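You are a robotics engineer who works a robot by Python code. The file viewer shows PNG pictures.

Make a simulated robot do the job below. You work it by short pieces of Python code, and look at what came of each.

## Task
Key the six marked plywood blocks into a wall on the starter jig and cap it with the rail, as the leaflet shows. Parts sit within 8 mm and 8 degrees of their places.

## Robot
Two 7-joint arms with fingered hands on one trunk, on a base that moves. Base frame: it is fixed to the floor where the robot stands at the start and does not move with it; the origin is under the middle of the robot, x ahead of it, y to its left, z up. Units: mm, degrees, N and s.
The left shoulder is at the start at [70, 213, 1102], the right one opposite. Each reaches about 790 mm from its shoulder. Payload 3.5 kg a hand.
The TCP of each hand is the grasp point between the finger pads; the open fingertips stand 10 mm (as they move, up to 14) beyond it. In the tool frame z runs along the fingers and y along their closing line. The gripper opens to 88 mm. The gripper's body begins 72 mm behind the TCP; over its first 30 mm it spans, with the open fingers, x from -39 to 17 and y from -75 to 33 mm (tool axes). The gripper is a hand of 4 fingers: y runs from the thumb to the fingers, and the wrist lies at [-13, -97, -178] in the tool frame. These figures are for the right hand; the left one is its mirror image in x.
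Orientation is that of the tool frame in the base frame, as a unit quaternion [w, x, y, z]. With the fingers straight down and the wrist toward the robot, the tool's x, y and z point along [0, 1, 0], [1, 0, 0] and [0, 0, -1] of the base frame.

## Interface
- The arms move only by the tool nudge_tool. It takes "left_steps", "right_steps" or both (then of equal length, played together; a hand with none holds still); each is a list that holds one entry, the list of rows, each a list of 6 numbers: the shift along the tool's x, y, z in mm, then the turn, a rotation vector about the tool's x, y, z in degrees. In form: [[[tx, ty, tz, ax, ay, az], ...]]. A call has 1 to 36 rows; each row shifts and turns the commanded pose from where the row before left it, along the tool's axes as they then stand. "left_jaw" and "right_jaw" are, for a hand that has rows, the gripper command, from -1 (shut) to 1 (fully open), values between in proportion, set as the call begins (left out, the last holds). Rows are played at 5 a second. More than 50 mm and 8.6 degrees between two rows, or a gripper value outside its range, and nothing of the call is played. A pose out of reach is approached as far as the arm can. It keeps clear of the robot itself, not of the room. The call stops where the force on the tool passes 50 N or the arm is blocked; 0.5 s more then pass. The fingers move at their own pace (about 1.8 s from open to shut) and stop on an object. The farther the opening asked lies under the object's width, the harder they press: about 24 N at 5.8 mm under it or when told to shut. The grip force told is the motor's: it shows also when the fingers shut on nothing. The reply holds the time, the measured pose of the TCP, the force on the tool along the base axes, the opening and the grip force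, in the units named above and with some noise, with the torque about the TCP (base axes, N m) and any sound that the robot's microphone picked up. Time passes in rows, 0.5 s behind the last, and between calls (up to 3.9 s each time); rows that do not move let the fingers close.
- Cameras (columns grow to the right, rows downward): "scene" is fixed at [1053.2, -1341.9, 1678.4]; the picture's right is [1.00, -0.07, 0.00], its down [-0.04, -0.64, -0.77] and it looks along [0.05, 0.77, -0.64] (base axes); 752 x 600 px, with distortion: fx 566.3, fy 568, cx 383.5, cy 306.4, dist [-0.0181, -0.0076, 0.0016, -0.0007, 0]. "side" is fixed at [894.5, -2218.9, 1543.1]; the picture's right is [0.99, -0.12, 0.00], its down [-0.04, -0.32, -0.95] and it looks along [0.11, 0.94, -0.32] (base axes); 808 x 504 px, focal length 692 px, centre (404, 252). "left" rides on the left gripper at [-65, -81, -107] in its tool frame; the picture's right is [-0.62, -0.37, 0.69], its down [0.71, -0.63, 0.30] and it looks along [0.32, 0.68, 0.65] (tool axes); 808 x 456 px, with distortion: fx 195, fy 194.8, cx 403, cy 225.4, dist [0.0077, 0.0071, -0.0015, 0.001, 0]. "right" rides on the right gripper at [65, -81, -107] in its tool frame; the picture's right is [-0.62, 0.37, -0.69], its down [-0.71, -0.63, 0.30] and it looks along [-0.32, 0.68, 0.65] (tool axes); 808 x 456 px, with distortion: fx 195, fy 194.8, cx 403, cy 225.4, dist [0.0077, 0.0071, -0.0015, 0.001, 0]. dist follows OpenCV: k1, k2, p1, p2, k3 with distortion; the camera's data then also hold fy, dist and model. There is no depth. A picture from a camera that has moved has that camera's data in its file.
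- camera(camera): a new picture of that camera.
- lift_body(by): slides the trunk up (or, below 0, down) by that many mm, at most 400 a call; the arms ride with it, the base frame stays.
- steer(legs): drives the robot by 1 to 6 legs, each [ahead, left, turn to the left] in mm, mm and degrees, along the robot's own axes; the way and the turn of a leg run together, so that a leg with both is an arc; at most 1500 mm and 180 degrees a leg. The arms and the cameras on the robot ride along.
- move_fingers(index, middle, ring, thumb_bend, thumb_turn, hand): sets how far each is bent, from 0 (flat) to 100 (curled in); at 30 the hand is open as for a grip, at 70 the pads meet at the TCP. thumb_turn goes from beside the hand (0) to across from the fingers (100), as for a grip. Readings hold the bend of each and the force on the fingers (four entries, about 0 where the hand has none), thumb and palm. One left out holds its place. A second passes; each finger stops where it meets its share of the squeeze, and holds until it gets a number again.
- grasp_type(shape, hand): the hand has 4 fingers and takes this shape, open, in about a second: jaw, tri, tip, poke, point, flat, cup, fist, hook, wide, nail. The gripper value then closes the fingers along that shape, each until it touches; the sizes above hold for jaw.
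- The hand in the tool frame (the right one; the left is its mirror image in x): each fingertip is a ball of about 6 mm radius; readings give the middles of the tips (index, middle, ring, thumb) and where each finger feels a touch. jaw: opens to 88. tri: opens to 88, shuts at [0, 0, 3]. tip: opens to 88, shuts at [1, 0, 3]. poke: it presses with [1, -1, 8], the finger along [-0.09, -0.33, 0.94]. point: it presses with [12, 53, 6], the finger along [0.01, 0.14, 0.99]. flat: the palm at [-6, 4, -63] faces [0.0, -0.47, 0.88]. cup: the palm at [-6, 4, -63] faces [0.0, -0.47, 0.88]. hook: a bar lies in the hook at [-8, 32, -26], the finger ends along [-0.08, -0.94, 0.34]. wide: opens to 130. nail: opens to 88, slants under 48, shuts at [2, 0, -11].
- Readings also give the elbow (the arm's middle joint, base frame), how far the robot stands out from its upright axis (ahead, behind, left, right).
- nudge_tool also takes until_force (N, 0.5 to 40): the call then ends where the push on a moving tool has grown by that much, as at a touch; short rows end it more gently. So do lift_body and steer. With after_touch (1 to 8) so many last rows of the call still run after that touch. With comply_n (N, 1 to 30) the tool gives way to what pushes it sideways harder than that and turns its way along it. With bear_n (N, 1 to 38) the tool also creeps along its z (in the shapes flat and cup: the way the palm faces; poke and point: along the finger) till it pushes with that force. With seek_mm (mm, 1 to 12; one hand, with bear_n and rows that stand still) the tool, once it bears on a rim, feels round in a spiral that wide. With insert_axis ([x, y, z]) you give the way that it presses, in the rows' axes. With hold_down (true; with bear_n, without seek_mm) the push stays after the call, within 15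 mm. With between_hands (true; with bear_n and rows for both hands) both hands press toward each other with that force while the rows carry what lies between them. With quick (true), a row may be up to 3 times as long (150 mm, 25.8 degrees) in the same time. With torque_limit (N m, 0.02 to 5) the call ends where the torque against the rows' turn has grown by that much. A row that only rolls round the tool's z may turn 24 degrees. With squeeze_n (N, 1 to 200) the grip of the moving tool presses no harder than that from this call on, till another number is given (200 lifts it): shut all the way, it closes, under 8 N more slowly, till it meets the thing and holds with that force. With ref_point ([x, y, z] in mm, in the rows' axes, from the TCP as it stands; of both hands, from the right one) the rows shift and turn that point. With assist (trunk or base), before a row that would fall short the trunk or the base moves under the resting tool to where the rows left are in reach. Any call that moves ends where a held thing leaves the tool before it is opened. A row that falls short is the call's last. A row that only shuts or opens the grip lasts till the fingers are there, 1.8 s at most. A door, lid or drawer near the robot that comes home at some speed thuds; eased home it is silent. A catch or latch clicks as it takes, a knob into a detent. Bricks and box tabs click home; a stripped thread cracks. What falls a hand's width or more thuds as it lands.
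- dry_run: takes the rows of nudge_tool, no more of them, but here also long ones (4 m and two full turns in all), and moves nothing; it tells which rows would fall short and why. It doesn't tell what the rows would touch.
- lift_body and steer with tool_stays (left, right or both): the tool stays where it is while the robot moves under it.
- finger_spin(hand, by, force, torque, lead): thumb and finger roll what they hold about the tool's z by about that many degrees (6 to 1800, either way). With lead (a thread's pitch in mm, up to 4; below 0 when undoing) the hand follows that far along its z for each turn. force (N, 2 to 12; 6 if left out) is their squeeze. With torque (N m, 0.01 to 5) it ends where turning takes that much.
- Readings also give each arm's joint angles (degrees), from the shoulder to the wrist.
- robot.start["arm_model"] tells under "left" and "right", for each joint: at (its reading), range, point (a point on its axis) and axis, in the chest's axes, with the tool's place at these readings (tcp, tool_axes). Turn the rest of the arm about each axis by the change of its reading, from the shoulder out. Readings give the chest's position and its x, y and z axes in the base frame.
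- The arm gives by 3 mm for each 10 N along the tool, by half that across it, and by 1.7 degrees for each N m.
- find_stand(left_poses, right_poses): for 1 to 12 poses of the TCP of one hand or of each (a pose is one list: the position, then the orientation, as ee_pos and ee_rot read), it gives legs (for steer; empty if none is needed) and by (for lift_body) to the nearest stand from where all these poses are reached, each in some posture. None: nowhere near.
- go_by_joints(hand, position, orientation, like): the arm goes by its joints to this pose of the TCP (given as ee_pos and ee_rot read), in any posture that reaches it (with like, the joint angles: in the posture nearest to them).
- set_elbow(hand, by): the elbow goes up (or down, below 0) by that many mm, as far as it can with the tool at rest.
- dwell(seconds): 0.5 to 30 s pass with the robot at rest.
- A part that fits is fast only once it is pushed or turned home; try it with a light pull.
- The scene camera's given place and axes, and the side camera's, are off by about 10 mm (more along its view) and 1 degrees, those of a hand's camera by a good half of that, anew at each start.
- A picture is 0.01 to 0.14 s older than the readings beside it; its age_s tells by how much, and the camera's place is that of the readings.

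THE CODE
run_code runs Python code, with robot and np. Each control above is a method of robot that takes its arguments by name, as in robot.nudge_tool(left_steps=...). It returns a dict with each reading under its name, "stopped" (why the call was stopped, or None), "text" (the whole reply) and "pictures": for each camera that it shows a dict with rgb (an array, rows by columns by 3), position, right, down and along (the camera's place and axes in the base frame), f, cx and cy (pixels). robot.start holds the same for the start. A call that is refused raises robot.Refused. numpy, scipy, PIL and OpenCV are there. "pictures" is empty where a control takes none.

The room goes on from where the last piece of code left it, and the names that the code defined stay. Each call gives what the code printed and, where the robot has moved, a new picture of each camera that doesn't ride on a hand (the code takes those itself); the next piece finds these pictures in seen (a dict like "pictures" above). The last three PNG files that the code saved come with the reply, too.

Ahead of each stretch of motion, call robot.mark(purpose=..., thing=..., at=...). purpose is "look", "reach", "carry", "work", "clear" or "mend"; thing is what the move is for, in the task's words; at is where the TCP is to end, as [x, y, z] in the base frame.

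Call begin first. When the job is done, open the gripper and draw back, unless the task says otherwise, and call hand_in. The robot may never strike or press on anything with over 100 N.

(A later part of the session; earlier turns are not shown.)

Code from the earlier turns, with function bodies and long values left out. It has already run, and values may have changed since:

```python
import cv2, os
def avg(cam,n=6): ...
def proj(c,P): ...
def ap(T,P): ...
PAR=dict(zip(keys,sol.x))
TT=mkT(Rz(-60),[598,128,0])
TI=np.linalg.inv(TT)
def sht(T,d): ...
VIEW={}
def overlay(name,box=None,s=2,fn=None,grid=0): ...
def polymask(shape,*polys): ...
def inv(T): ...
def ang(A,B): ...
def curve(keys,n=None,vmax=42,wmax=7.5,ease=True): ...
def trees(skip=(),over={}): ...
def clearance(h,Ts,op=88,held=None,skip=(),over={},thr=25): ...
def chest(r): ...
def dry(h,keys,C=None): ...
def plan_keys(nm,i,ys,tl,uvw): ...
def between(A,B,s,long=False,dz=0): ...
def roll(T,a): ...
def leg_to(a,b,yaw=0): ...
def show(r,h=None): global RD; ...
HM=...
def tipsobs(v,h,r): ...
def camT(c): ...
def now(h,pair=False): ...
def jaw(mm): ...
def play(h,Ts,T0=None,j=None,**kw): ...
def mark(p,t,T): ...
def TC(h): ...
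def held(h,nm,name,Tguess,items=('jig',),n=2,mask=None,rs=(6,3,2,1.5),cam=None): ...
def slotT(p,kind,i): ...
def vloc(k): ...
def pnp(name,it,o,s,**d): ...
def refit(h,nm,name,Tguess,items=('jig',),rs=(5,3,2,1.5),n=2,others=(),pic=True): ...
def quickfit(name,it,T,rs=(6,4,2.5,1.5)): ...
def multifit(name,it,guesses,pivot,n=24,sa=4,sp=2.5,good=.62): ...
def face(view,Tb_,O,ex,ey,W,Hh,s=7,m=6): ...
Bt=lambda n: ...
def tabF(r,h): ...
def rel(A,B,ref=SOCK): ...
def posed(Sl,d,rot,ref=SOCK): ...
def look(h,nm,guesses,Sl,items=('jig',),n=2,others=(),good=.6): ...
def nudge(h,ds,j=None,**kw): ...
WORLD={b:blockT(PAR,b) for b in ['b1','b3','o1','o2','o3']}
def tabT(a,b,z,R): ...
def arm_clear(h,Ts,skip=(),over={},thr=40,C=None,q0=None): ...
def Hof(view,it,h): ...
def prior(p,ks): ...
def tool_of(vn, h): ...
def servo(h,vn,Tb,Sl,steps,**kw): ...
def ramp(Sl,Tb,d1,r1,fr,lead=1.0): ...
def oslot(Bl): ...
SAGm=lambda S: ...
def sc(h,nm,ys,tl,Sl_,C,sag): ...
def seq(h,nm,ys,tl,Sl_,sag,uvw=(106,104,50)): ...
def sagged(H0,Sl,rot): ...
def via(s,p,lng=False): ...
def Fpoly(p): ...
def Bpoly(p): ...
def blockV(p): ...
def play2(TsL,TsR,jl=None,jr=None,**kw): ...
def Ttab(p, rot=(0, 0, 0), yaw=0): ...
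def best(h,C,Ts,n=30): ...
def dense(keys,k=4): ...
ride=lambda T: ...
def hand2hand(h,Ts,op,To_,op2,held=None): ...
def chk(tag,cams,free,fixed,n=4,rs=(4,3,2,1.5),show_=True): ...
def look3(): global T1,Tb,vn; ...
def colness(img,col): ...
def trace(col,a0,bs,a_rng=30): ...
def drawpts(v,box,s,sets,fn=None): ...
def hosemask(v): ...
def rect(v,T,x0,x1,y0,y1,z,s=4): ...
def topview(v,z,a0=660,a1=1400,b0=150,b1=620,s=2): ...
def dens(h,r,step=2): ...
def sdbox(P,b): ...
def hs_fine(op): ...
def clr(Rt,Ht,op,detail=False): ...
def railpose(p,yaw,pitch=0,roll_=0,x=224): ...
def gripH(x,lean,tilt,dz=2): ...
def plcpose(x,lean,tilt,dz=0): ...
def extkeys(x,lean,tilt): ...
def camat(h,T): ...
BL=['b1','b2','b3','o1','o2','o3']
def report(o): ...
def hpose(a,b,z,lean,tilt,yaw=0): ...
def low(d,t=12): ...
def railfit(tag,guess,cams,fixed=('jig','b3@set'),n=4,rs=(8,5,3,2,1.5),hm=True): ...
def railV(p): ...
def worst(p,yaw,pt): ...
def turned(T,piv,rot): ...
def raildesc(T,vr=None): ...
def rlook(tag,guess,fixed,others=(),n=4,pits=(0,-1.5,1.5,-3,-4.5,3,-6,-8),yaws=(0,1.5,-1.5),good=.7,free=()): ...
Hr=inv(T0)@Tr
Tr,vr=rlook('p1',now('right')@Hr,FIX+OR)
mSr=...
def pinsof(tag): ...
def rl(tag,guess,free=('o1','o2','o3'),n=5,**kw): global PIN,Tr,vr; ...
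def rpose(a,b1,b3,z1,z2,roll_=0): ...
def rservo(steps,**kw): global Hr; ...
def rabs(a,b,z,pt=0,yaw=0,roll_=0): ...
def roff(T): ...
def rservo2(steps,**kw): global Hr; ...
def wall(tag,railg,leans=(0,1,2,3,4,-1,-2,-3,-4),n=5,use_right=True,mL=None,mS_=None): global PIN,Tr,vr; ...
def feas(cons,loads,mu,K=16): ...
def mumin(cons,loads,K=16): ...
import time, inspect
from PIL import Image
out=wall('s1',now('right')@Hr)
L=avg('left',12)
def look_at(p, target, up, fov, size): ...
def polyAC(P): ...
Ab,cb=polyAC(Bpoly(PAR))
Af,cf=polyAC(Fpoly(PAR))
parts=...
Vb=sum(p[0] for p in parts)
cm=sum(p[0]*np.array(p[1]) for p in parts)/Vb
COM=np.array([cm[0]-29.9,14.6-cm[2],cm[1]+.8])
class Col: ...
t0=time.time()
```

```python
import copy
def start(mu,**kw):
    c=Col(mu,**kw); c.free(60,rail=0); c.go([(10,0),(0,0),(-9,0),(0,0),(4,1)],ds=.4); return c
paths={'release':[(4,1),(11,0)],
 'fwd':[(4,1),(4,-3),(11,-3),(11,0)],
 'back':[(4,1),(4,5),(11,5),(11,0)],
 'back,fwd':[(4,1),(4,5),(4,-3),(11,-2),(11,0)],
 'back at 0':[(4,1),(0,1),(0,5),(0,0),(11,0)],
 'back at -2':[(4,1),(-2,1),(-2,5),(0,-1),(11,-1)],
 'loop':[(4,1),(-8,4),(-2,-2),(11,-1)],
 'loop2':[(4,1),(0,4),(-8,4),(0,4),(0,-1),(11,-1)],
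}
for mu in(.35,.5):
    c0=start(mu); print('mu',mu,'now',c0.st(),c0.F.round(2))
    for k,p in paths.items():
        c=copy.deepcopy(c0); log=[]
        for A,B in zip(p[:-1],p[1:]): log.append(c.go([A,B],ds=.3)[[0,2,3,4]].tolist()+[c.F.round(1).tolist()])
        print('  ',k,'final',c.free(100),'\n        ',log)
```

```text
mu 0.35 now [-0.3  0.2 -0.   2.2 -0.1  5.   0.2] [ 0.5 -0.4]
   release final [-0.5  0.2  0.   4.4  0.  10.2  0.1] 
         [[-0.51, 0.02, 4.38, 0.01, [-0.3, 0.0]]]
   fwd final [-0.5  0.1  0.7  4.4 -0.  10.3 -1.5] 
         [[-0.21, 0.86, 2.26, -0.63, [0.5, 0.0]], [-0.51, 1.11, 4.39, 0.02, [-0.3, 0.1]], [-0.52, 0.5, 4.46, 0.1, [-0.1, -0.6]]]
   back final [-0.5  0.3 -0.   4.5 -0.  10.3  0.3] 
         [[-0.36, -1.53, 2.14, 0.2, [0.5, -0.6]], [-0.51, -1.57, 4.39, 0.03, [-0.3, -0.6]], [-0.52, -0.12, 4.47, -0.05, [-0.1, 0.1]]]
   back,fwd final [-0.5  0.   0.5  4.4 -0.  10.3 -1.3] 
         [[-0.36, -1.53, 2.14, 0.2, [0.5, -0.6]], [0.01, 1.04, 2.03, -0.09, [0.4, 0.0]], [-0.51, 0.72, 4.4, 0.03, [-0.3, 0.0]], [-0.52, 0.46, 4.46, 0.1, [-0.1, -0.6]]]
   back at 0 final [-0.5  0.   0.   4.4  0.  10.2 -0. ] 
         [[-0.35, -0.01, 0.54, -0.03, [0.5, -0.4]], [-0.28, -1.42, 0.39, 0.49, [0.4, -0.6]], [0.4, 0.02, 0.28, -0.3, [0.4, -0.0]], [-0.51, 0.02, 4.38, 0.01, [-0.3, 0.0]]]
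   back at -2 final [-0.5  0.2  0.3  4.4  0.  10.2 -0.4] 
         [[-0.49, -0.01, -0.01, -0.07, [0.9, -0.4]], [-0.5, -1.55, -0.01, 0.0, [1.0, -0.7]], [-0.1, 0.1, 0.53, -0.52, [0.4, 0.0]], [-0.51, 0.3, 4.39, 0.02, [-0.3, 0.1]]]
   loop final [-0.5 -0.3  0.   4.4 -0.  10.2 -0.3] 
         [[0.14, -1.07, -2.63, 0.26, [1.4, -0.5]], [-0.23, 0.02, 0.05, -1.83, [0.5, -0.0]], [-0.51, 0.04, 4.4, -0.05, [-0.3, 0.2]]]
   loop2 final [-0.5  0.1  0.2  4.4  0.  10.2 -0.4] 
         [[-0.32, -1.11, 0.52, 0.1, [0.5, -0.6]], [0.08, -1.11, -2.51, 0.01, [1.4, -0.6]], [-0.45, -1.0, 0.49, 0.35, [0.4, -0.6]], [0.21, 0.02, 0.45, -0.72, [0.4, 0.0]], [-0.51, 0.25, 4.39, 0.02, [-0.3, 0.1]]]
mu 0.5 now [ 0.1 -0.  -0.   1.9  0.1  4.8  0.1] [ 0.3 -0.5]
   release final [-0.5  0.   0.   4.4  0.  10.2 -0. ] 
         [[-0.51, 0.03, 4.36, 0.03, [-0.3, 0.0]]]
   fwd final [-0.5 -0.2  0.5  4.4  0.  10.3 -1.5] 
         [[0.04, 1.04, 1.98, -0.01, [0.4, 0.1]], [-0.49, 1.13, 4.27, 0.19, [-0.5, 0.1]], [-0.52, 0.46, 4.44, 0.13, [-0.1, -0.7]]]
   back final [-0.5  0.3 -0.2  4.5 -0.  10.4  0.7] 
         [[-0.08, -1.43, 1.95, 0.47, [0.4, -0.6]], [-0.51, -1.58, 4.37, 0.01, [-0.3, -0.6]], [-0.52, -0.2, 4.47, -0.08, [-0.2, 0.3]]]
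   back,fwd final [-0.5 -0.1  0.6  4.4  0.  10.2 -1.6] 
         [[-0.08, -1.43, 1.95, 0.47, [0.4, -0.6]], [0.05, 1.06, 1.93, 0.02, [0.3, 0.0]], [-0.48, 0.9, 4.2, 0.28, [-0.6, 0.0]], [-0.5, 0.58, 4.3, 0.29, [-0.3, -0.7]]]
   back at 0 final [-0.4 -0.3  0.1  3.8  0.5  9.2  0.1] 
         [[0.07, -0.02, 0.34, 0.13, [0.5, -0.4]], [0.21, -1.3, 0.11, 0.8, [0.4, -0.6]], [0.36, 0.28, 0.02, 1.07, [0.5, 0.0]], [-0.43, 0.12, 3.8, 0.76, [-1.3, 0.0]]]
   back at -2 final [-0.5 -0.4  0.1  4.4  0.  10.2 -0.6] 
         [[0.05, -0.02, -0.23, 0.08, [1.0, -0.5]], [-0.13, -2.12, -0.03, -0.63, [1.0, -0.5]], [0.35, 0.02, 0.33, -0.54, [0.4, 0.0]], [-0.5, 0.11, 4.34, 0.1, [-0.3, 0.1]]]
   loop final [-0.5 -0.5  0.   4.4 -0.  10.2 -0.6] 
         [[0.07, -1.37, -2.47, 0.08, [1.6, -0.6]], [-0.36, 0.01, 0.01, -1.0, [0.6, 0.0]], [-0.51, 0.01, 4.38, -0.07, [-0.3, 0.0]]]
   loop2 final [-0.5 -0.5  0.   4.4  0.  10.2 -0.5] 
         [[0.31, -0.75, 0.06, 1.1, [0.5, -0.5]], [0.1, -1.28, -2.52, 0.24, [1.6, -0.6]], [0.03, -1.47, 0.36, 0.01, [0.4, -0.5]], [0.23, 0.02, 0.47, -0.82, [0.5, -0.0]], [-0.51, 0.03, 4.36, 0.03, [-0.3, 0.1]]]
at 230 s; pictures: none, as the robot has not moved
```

```python
t0=time.time()
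for gb in(.3,.6,1.0):
  for mu in(.35,.42,.5):
    for sg in(1,-1):
        c=Col(mu,gb=gb); c.free(40,rail=0); c.go([(10,0),(1,0)],ds=.5)
        cp=[((30,0,5),(0,sg*4,0)),((-30,0,5),(0,-sg*4,0))]
        c.go([(1,0),(1,sg*1.5)],ds=.1,ext=cp); s1=c.st(); c.go([(1,sg*1.5),(1,sg*1.5)]); c.go([(1,sg*1.5),(5.5,sg*1.5)],ds=.15)
        print('gb',gb,'mu',mu,'sg',sg,'twisted',s1[[0,1,2,3,4]],'-> free',c.free(150))
print(time.time()-t0)
```

```text
gb 0.3 mu 0.35 sg 1 twisted [-0.2 -0.3  0.1  0.7  1.3] -> free [-0.5 -0.1  0.   4.4  0.  10.2 -0.1]
gb 0.3 mu 0.35 sg -1 twisted [-0.2 -0.2 -0.2  1.3 -2.2] -> free [-0.5 -0.5  0.   4.4 -0.  10.2 -0.6]
gb 0.3 mu 0.42 sg 1 twisted [-0.2 -0.3  0.1  0.7  1.3] -> free [-0.5 -0.1  0.   4.4  0.  10.2 -0.2]
gb 0.3 mu 0.42 sg -1 twisted [-0.2 -0.2 -0.2  1.3 -2.2] -> free [-0.5 -0.5  0.   4.4 -0.  10.2 -0.6]
gb 0.3 mu 0.5 sg 1 twisted [-0.1 -0.3  0.1  0.8  1.3] -> free [-0.4 -0.2  0.   3.5  0.8  8.5  0.8]
gb 0.3 mu 0.5 sg -1 twisted [-0.2 -0.2 -0.2  1.2 -2.2] -> free [-0.5 -0.4  0.   3.9 -0.5  8.8 -1.1]
gb 0.6 mu 0.35 sg 1 twisted [-0.1 -0.3  0.1  0.6  1.7] -> free [-0.5  0.1  0.   4.4  0.  10.2  0.1]
gb 0.6 mu 0.35 sg -1 twisted [-0.2 -0.2 -0.5  1.3 -2.8] -> free [-0.5 -0.5  0.   4.4 -0.  10.2 -0.6]
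gb 0.6 mu 0.42 sg 1 twisted [-0.1 -0.3  0.1  0.6  1.7] -> free [-0.5  0.1  0.   4.4  0.  10.2  0.1]
gb 0.6 mu 0.42 sg -1 twisted [-0.2 -0.2 -0.5  1.3 -2.8] -> free [-0.5 -0.5  0.   4.4 -0.  10.2 -0.6]
gb 0.6 mu 0.5 sg 1 twisted [-0.1 -0.3  0.1  0.6  1.7] -> free [-0.4 -0.1  0.   3.5  0.8  8.6  0.9]
gb 0.6 mu 0.5 sg -1 twisted [-0.2 -0.2 -0.6  1.3 -2.8] -> free [-0.5 -0.5  0.   4.4 -0.  10.2 -0.6]
gb 1.0 mu 0.35 sg 1 twisted [-0.1 -0.2  0.3  0.4  2.3] -> free [-0.5  0.4  0.   4.4  0.  10.2  0.4]
gb 1.0 mu 0.35 sg -1 twisted [-0.1 -0.1 -0.8  0.9 -3.3] -> free [-0.5 -0.5  0.   4.4 -0.  10.2 -0.6]
gb 1.0 mu 0.42 sg 1 twisted [-0.1 -0.2  0.3  0.4  2.3] -> free [-0.5  0.4  0.   4.4  0.  10.2  0.3]
gb 1.0 mu 0.42 sg -1 twisted [-0.1 -0.1 -0.8  1.  -3.3] -> free [-0.5 -0.5  0.   4.4 -0.  10.2 -0.6]
gb 1.0 mu 0.5 sg 1 twisted [-0.1 -0.2  0.3  0.4  2.3] -> free [-0.4  0.2  0.   3.6  0.7  8.8  1.1]
gb 1.0 mu 0.5 sg -1 twisted [-0.1 -0.  -0.7  1.2 -3.1] -> free [-0.5 -0.5  0.   4.4 -0.  10.2 -0.6]
22.273433923721313
at 230 s; pictures: none, as the robot has not moved
```

```python
import linecache,re
fn=rservo2.__code__.co_filename; print(fn, Col.step.__code__.co_filename)
pre=re.sub(r'\d+.*$','',fn)
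ks=[k for k in linecache.cache if k.startswith(pre)]; print(len(ks))
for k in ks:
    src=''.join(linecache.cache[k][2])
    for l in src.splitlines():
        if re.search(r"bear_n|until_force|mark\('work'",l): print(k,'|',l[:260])
```

```text
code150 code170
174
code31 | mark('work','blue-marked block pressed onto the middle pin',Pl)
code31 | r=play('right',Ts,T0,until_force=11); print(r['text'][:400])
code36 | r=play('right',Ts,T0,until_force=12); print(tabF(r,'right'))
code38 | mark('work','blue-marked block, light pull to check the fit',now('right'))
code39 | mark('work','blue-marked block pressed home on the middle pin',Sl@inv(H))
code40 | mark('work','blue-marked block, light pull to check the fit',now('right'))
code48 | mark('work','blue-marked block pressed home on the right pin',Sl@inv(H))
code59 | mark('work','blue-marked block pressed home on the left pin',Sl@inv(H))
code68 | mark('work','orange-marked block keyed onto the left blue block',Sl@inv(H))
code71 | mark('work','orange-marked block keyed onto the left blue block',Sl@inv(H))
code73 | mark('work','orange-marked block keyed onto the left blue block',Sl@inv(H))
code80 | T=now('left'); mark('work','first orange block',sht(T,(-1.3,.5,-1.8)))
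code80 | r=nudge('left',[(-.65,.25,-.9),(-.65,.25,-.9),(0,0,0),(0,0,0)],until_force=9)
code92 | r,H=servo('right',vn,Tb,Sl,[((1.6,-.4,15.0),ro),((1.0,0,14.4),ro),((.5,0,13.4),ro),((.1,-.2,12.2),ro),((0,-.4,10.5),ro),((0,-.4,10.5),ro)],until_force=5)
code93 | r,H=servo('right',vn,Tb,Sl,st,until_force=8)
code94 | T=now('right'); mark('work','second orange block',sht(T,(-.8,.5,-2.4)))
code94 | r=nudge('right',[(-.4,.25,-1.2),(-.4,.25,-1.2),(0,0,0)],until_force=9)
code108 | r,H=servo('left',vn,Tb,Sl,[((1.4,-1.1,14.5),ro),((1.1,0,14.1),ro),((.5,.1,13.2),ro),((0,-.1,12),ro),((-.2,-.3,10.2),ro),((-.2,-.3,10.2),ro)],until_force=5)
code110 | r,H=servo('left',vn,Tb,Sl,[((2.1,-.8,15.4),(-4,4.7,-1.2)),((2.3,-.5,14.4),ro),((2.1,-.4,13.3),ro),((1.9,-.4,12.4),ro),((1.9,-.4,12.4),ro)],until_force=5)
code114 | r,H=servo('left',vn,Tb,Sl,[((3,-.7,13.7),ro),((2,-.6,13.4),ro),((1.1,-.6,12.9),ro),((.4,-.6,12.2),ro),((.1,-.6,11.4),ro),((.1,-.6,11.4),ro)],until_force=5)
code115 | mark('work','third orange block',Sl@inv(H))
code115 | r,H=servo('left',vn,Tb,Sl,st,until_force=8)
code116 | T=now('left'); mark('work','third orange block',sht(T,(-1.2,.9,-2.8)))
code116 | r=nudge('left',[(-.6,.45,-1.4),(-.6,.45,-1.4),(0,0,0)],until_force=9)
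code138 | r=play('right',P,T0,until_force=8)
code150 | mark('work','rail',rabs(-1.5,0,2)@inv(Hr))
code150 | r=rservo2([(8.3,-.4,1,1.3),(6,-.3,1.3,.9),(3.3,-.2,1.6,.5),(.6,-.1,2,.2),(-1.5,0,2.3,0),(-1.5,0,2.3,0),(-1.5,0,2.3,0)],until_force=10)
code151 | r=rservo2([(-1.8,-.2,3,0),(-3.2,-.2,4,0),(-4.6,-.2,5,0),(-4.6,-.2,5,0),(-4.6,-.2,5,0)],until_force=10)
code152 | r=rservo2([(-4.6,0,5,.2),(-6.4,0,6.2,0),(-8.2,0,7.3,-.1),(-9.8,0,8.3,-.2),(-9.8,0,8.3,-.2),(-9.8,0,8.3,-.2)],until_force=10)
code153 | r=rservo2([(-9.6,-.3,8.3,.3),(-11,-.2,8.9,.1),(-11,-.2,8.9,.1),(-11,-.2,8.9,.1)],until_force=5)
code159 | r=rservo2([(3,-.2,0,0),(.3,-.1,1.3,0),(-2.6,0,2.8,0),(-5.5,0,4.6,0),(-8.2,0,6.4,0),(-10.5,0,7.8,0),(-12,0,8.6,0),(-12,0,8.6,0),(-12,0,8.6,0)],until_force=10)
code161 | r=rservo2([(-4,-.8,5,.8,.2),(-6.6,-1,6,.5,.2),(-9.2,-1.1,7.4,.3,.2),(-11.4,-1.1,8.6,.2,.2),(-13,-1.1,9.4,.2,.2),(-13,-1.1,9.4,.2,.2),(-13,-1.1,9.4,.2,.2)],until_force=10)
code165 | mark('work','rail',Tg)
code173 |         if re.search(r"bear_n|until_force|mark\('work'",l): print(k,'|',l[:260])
at 230 s; pictures: none, as the robot has not moved
```

```python
Tg=rabs(8.0,-.3,-2.3,0,0,0)@inv(inv(tool_of(vr,'right'))@Tr)
mark('work','rail',Tg)
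r=rservo2([(5,-.1,-.9,0,0,0),(6,-.4,-1.4,0,0,0),(7,-.5,-1.8,0,0,0),(7.8,-.5,-2.2,0,0,0),(7.8,-.5,-2.2,0,0,0),(7.8,-.5,-2.2,0,0,0)])
out=wall('s2',now('right')@Hr)
```

```text
TCP move [ 3.7 -1.2 -1.8] turn [ 0.1  0.2 -0.3]
t=231.1 stopped=None
 right: tab [ 789.7  224.3 1102.1] F [0.8, -0.7, -1.7] Tq [-0.06, -0.03, 0.06] w 18.2 gf 23.9 ff [13.1, 5.9, 3.1, 0.0, 23.1, 0.0] q [127  27  78  96  52  -1  -8] {'left_mean force': [-0.21, 0.13, -0.01], 'right_mean force': [-0.21, -1.48, -1.6], 'right_touch': [[6.0, 13.2, 3.2], [-10.2, 12.3, 3.7], [-22.2, 10.7, -0.9], [-0.1, -16.5, 2.5]], "right joints allow a turn about the tool's z of": [70.0, -140.0]}
  F,T table (array([ 1.2, -0.9, -1.6]), array([ -4., -67.,  60.])) TCP moved [ 2.1 -0.  -1.7]
score 0.8 1
b1 [ 0.  -0.1  0.9] [-0.4 -0.2  0.3] | o1 [ 3.7 -0.7 -0.1] [-0.1  3.4  0. ] foot on pin [-0.3 -0.9  1.1]
b2 [ 0.2 -0.5  0.6] [-0.3 -0.1  0.1] | o2 [ 3.4 -1.   0. ] [-0.5  3.1  0.3] foot on pin [-0.6 -1.4  1. ]
b3 [-0.1 -0.2  0.9] [ 0.  -0.3 -0.1] | o3 [ 3.4 -0.7 -0.1] [-0.2  3.5 -0.2] foot on pin [-0.4 -0.7  1.2]
rail off (array([ 7.4,  0.1, -2.1]), array([ 0.2, -0.1,  0.2]))
rot [0.22, -0.08, 0.17] holes-pins [[0.2, 0.1, 1.6], [0.4, -0.4, 1.3], [-0.1, -0.0, 1.9]] TCP in rail [222.9  15.4  14.4]
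at 231 s; pictures: scene, side
```

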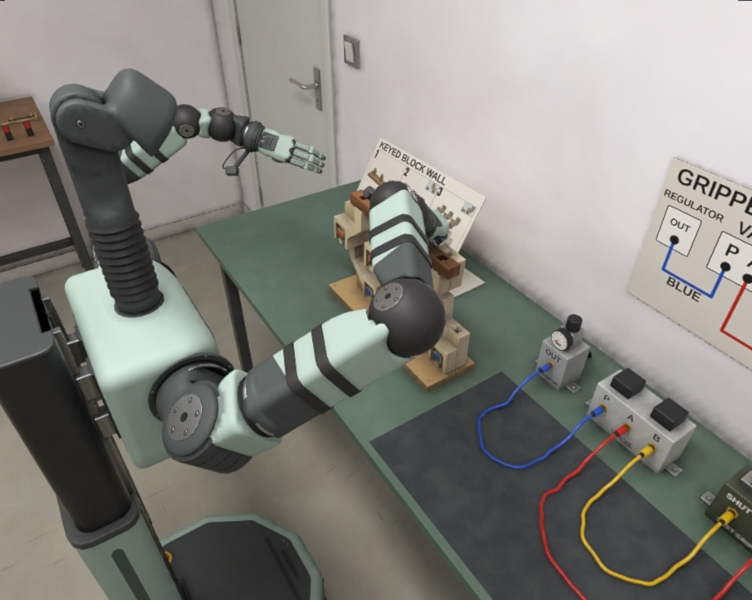

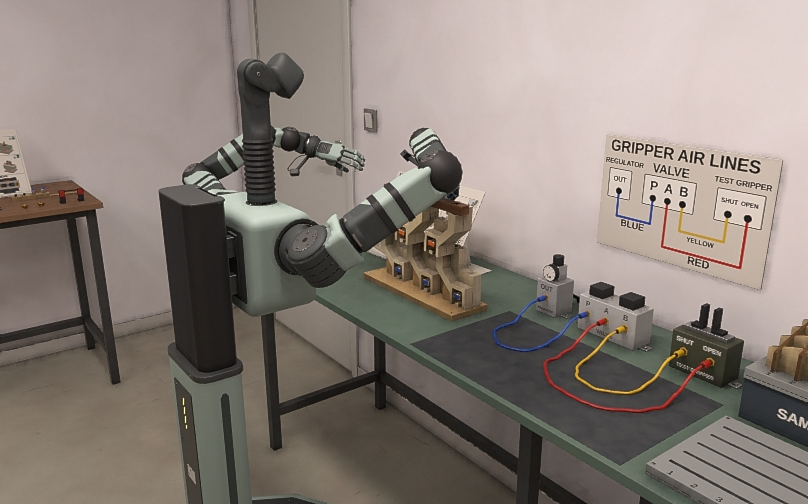

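```python
for k in BL: WORLD[k]=out[k].copy()
WORLD['rail']=Tr.copy()
TR0=now('right'); TL0=now('left'); print((TI@TR0).round(2)); print((TI@TL0).round(2))
kR=[TR0,sht(TR0,(0,0,14)),sht(TR0,(0,-4,38)),sht(TR0,(20,-60,70)),sht(TR0,(50,-150,75))]
TsR=curve(kR,n=10); print(len(TsR),[ap(TI,T[:3,3]).round(0).tolist() for T in TsR])
clearance('right',[TR0]+TsR,op=48)
print(dry('right',TsR)['text'][:300])
```

```text
[[  -0.9   -0.1   -0.5  789.1]
 [  -0.1    1.     0.1  224.4]
 [   0.5    0.1   -0.9 1102.3]
 [   0.     0.     0.     1. ]]
[[  -0.3    1.     0.1  475.9]
 [   0.6    0.1    0.8  162.4]
 [   0.8    0.3   -0.6 1148.5]
 [   0.     0.     0.     1. ]]
10 [[789.0, 224.0, 1114.0], [789.0, 221.0, 1138.0], [793.0, 207.0, 1155.0], [800.0, 188.0, 1166.0], [808.0, 166.0, 1172.0], [816.0, 144.0, 1174.0], [824.0, 122.0, 1176.0], [831.0, 99.0, 1177.0], [837.0, 82.0, 1177.0], [839.0, 74.0, 1177.0]]
   ('hand', 'o3') 0:5(s15) 1:12(s14)
   ('hand', 'rail') 0:7(s0) 1:7(s0) 2:18(s14)
every row is in reach
right fingertips at the last pose, as now bent (base frame): [[1091.0, -549.0, 1177.0], [1099.0, -560.0, 1171.0], [1105.0, -572.0, 1168.0], [1065.0, -573.0, 1173.0]]
at 231 s; pictures: scene, side
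```

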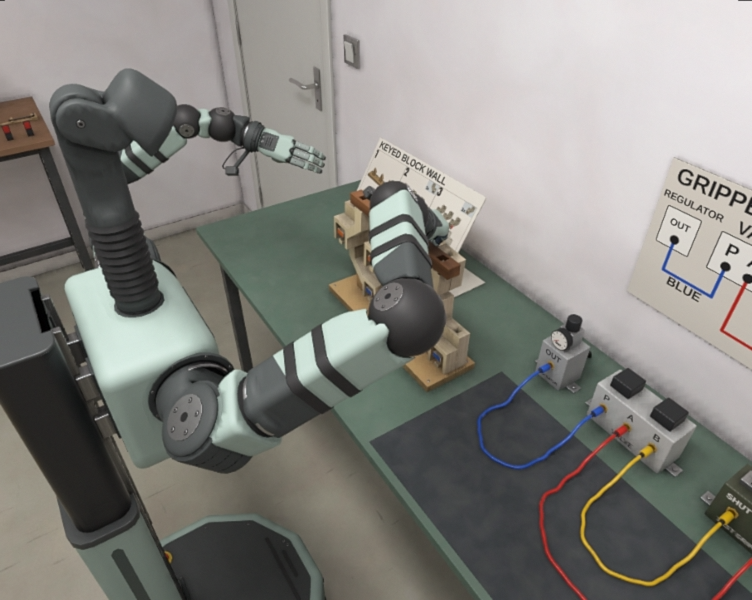

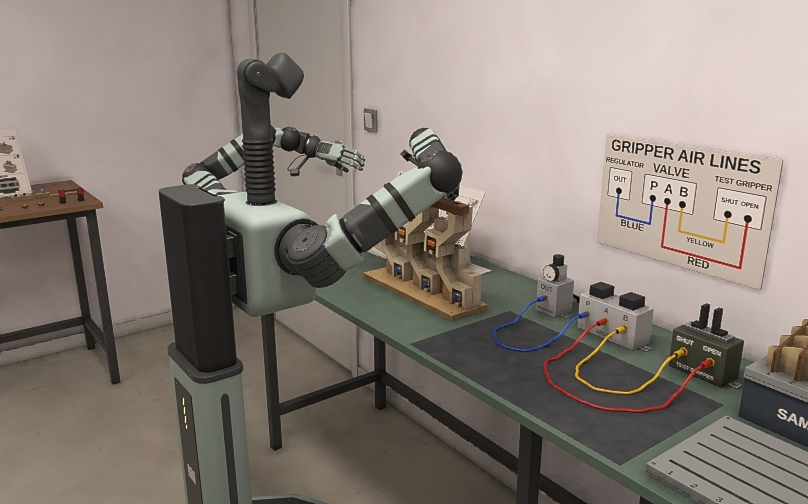

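```python
mark('clear','rail',TsR[-1])
r=nudge('right',[(0,0,0)]*4,j=jaw(50))
print([l for l in r['text'].split('\n') if 'sound' in l or 'hear' in l])
out=wall('s3',rabs(9,0,-2.8))
```

```text
t=233.3 stopped=None
 right: tab [ 789.9  224.3 1101.8] F [-0.2, -0.7, -0.2] Tq [0.02, 0.0, 0.0] w 48.7 gf 0.0 ff [0.1, 0.0, 0.1, 0.1, 0.0, 0.0] q [127  27  78  96  52  -1  -8] {'left_mean force': [-0.04, 0.1, -0.04], 'right_mean force': [0.18, -0.18, -0.46], "right joints allow a turn about the tool's z of": [70.0, -140.0]}
  F,T table (array([ 0.2,  0.1, -0.5]), array([10. , 17.3,  0. ]))
[]
score 0.82 1
b1 [ 0.  -0.1  0.9] [-0.3 -0.2  0.3] | o1 [ 4.5 -0.9 -0.3] [ 0.   4.2 -0. ] foot on pin [-0.4 -0.9  1.4]
b2 [ 0.1 -0.5  0.6] [-0.2 -0.   0.1] | o2 [ 4.2 -1.2 -0.4] [-0.3  4.1 -0.1] foot on pin [-0.7 -1.3  1.2]
b3 [-0.1 -0.2  0.9] [ 0.1 -0.2 -0.1] | o3 [ 4.2 -0.9 -0.2] [-0.2  4.4 -0.2] foot on pin [-0.6 -0.8  1.5]
rail off (array([ 9.2, -0.6, -3.2]), array([-0.1, -0. ,  0.2]))
rot [-0.12, -0.02, 0.18] holes-pins [[0.3, -0.3, 1.6], [0.5, -0.4, 1.4], [-0.1, -0.4, 1.6]] TCP in rail [221.3  16.1  15.3]
at 233 s; pictures: scene, side
```

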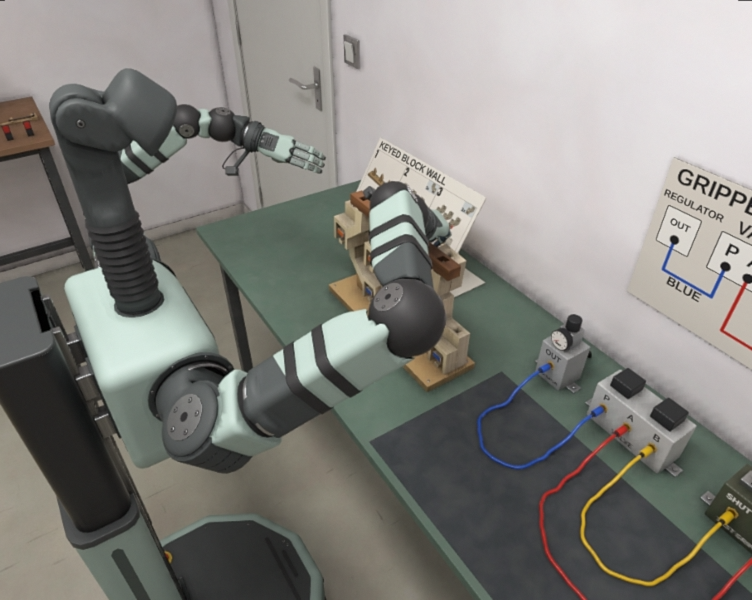

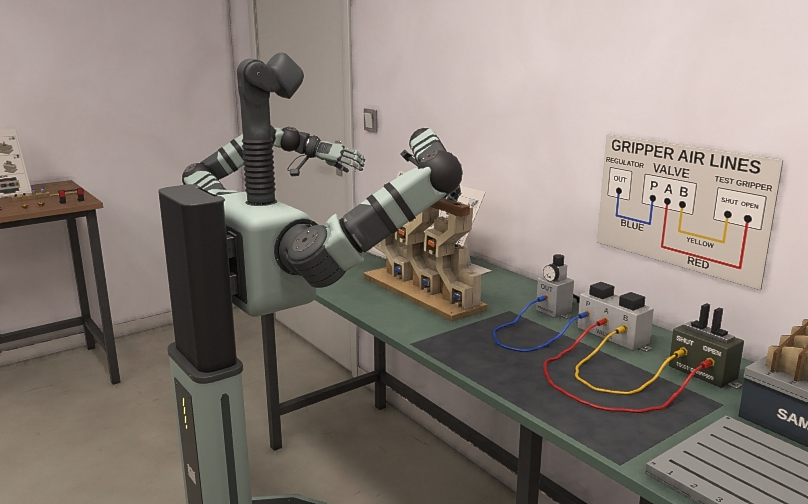

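```python
for k in BL: WORLD[k]=out[k].copy()
WORLD['rail']=Tr.copy()
TR0=now('right'); TL0=now('left')
kR=[TR0,sht(TR0,(0,0,14)),sht(TR0,(0,-4,38)),sht(TR0,(20,-60,70)),sht(TR0,(50,-150,75))]
TsR=curve(kR,n=10); TsL=curve([TL0,sht(TL0,(-25,-80,10))],n=10)
clearance('right',[TR0]+TsR,op=50); clearance('left',[TL0]+TsL,op=60)
tl,tr=dry('left',TsL)['text'],dry('right',TsR)['text']; print(tl[:80],tr[:80])
if tl.startswith('every row') and tr.startswith('every row'):
    mark('clear','rail',TsR[-1])
    r=play2(TsL,TsR)
    print([l for l in r['text'].split('\n') if 'sound' in l or 'hear' in l])
    for c,fn in(('left','a.png'),('right','b.png')):
        Image.fromarray(avg(c,4)['rgb']).resize((1616,912),Image.LANCZOS).save(fn)
```

```text
('hand', 'o2') 0:24(s4)
   ('hand', 'o3') 0:6(s15) 1:13(s15)
   ('hand', 'rail') 0:7(s0) 1:7(s0) 2:20(s14)
every row is in reach
left fingertips at the last pose, as now bent (base frame) every row is in reach
right fingertips at the last pose, as now bent (base frame
t=236.5 stopped=None
 left: tab [ 452.4   80.7 1157.1] F [0.5, -1.0, 0.4] Tq [0.01, 0.01, 0.02] w 59.5 gf 0.1 ff [0.0, 0.0, 0.2, 0.0, 0.0, 0.0] q [ 160  100   73  117   65  -33 -140]
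 right: tab [ 841.1   72.3 1177. ] F [-0.3, 0.0, 0.4] Tq [0.01, 0.0, -0.02] w 48.7 gf 0.1 ff [0.1, 0.0, 0.0, 0.0, 0.0, 0.0] q [144  43  90 123  66 -13  10] {"left joints allow a turn about the tool's z of": [30.0, -70.0], "right joints allow a turn about the tool's z of": [100.0, -250.0]}
   left off target [ 3.2 -1.2  1.6] 0.12 rows 10
   right off target [ 0.4 -1.6  0.2] 0.05 rows 10
[]
at 236 s; pictures: scene, side, a.png, b.png
```

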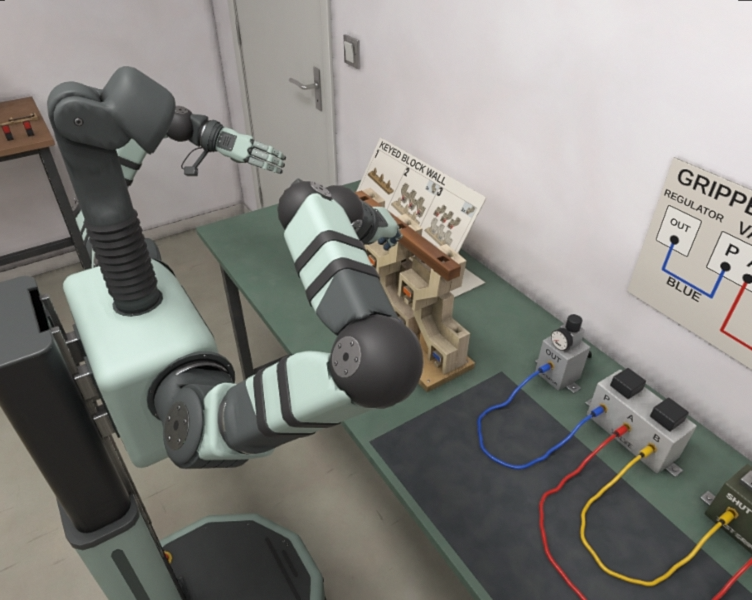

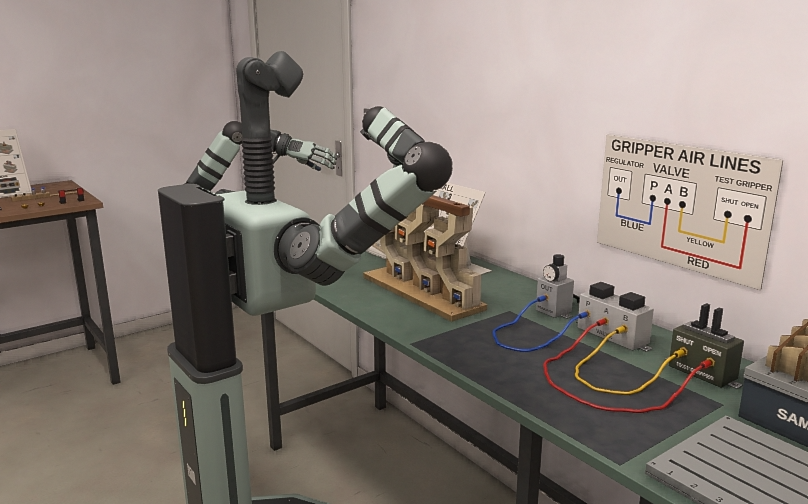

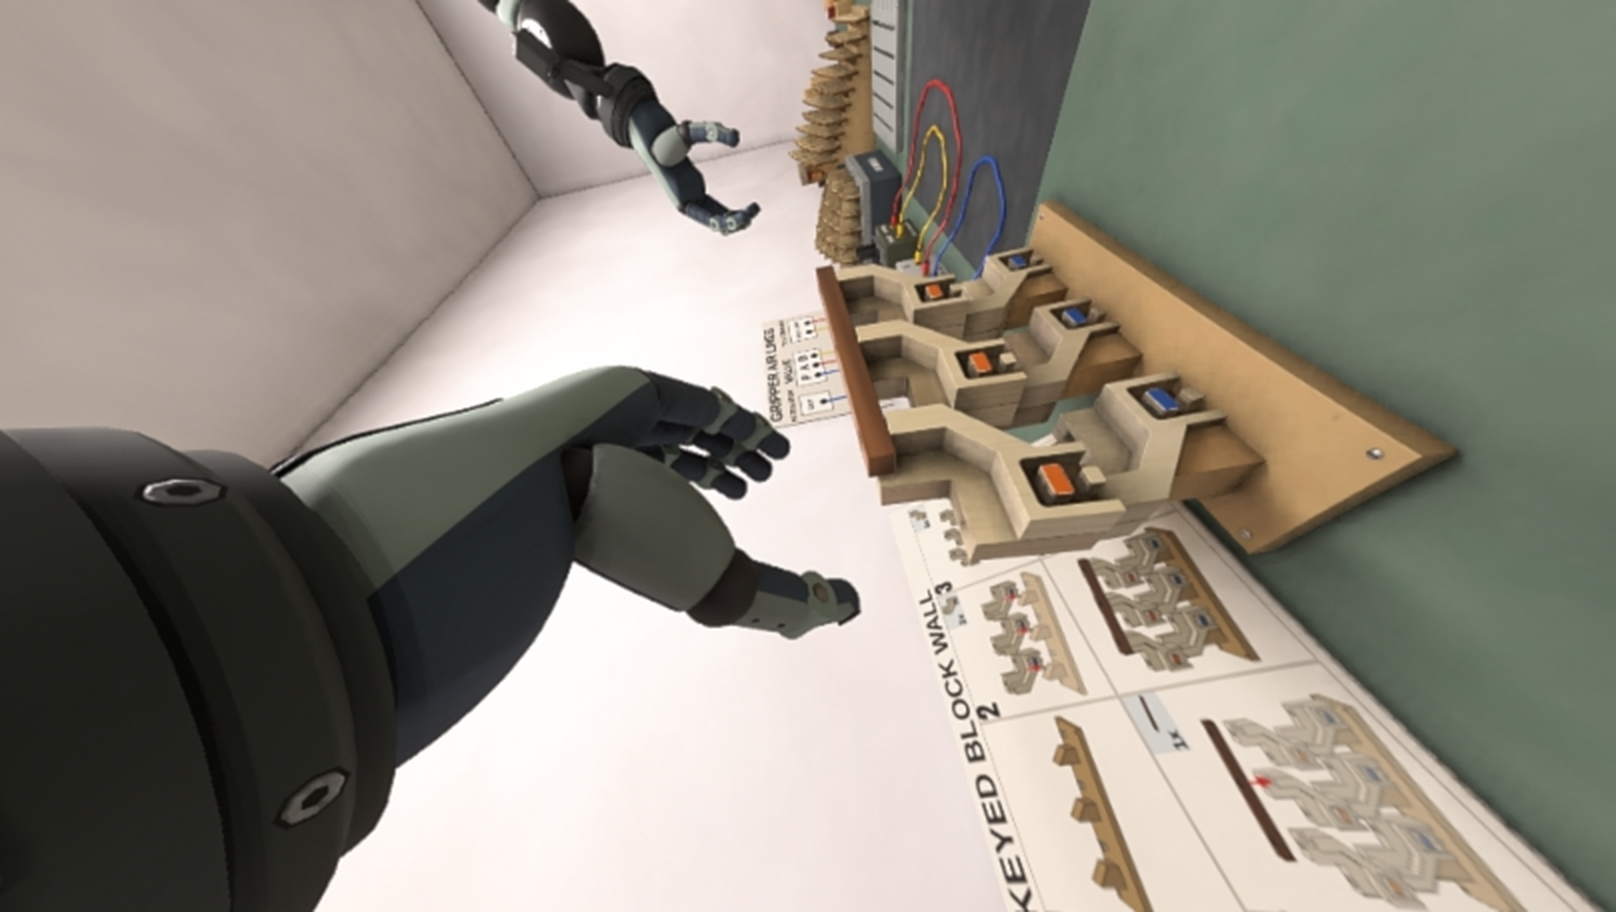

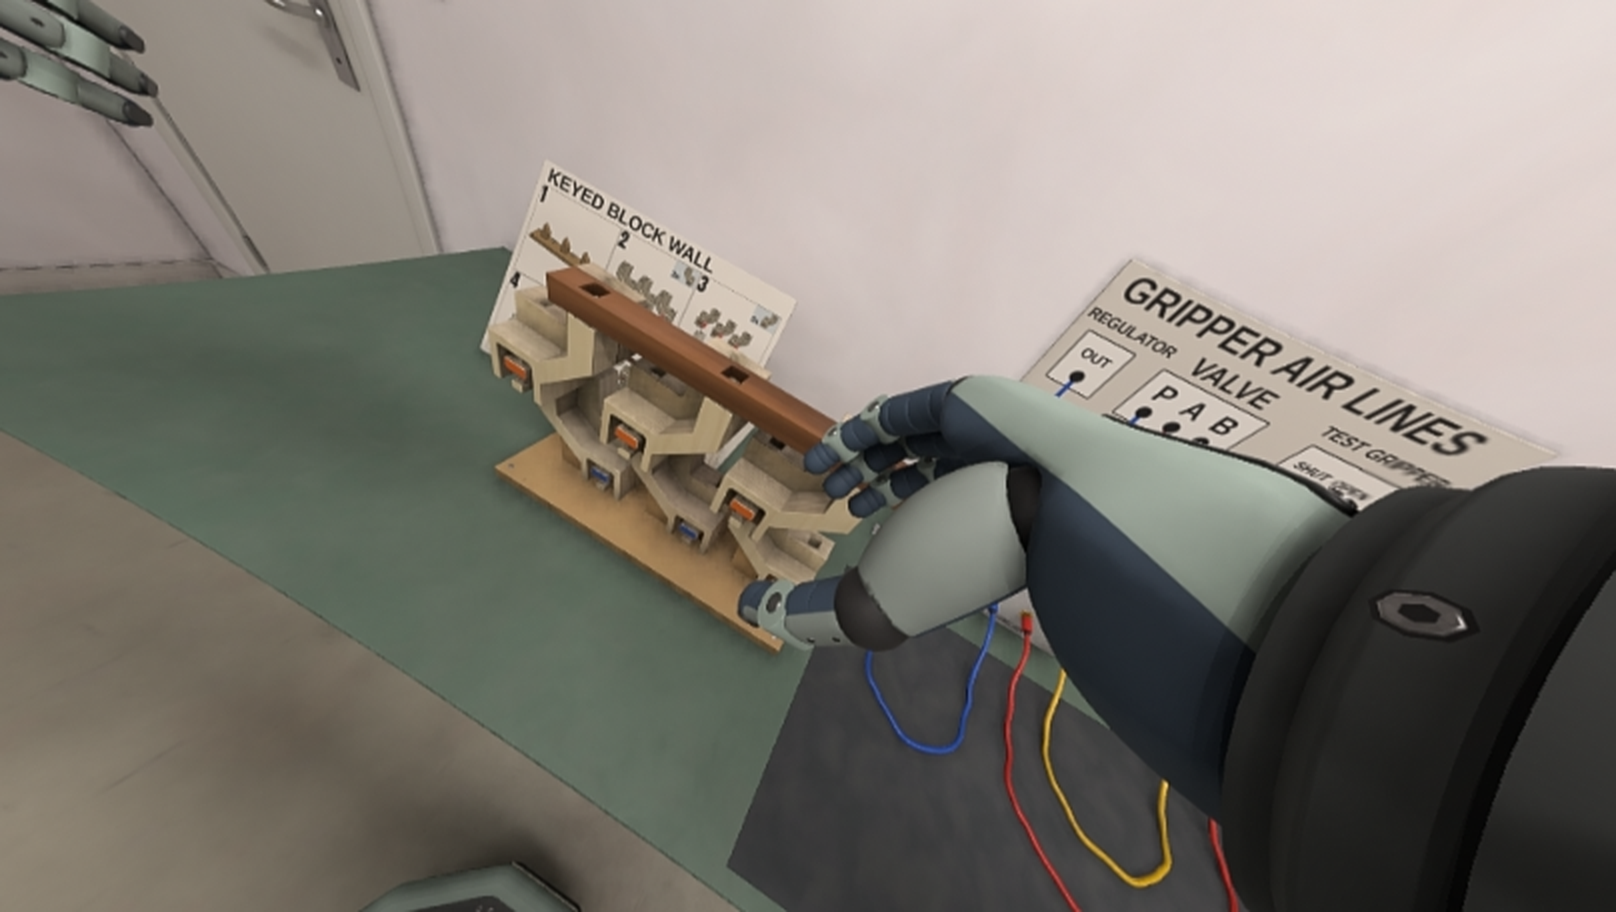

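```python
r=robot.dwell(seconds=2)
S_=avg('scene',5)
mS2=polymask(S_,[[(0,60),(290,60),(300,175),(365,185),(408,225),(400,255),(380,250),(392,310),(425,345),(425,400),(380,412),(200,600),(0,600)]]) if False else None
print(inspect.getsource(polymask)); print(list(VIEW)[:40]); print(type(mSr),getattr(mSr,'shape',None),getattr(mSr,'dtype',None))
ims=[]
for v in list(VIEW)[:60]:
    c=VIEW[v]['c']; p=ap(TI,np.array(c['position']))
    if c['rgb'].shape[0]==456: print(v,p.round(0))
```

```text
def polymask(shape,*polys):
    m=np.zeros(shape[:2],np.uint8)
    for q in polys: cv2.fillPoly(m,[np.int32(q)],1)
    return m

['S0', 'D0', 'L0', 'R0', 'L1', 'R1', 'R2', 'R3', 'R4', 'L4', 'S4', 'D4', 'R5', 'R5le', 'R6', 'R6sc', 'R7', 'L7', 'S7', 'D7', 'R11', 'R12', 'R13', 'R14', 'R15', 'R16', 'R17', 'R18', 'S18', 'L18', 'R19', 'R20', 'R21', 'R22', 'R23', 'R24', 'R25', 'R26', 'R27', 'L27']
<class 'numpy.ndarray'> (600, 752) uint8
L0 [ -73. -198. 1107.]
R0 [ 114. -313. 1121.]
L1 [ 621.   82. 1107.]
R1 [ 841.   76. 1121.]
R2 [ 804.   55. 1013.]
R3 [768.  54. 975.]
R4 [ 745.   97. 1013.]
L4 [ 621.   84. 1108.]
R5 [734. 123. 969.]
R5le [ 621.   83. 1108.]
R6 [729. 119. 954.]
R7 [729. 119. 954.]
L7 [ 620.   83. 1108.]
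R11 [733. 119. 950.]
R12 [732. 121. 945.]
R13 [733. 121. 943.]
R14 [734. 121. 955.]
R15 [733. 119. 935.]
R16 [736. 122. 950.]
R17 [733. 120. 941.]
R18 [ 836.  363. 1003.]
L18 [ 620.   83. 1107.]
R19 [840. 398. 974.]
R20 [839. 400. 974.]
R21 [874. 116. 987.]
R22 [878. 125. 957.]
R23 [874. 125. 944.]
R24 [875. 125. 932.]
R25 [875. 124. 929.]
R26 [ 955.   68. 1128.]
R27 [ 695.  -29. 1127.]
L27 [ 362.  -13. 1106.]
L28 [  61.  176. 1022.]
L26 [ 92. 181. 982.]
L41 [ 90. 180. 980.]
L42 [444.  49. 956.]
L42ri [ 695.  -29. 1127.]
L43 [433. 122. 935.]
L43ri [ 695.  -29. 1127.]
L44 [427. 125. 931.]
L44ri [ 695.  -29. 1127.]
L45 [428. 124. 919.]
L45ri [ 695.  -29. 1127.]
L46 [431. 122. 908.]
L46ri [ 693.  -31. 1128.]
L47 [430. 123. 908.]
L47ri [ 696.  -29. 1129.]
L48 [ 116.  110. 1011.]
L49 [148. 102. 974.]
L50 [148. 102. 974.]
at 238 s; pictures: scene, side
```

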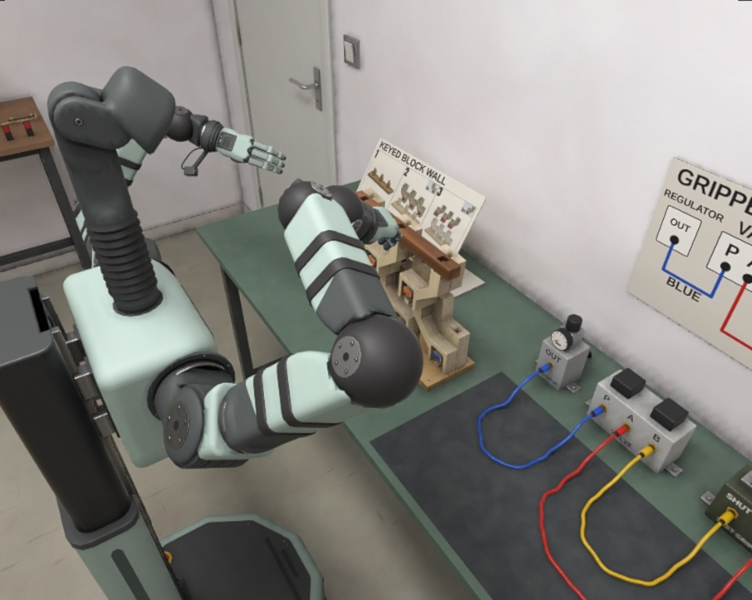

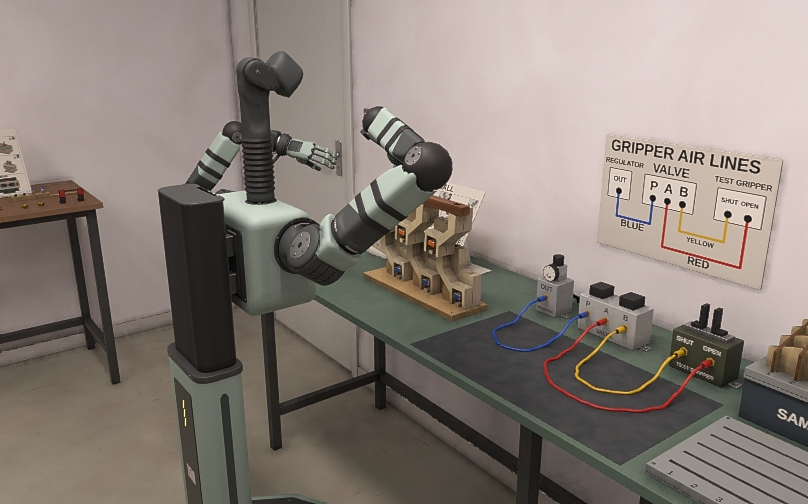

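```python
mS2=polymask((600,752),[(0,60),(290,60),(300,175),(365,185),(408,225),(400,255),(380,250),(392,310),(425,345),(425,400),(380,412),(200,600),(0,600)])
out=wall('s4',Tr,mL=HM['left'],mS_=mS2)
Image.fromarray(look_at(VIEW['L1']['c'],ap(TT,[490,370,920]),np.array([0,0,1.]),80,(1300,1000))).save('a.png')
overlay('s4le',(380,80,760,300),4,'b.png')
S0_=VIEW['S0']['c']['rgb']; S1_=VIEW['s4sc']['c']['rgb']
Image.fromarray(np.hstack([S0_,S1_])).save('c.png')
```

```text
score 0.88 1
b1 [0.1 0.1 0.9] [-0.6 -0.1  0.5] | o1 [ 4.7 -0.8 -0.1] [-0.   4.3  0.2] foot on pin [-0.7 -1.3  1.4]
b2 [ 0.  -0.5  1.1] [-0.2 -0.2  0.3] | o2 [ 4.4 -1.3 -0.2] [-0.3  4.2 -0.1] foot on pin [-0.5 -1.1  1.1]
b3 [-0.2 -0.2  0.6] [-0.3 -0.2  0.2] | o3 [ 4.  -1.  -0.4] [-0.3  4.1 -0.2] foot on pin [-0.4 -1.2  1.3]
rail off (array([ 9.6, -1.1, -2.9]), array([-0.2,  0. ,  0. ]))
rot [-0.17, 0.02, 0.02] holes-pins [[0.5, -0.7, 1.8], [0.6, -0.8, 1.8], [0.8, -1.3, 1.8]] TCP in rail [ 271.5 -134.3   89.5]
at 238 s; pictures: a.png, b.png, c.png
```

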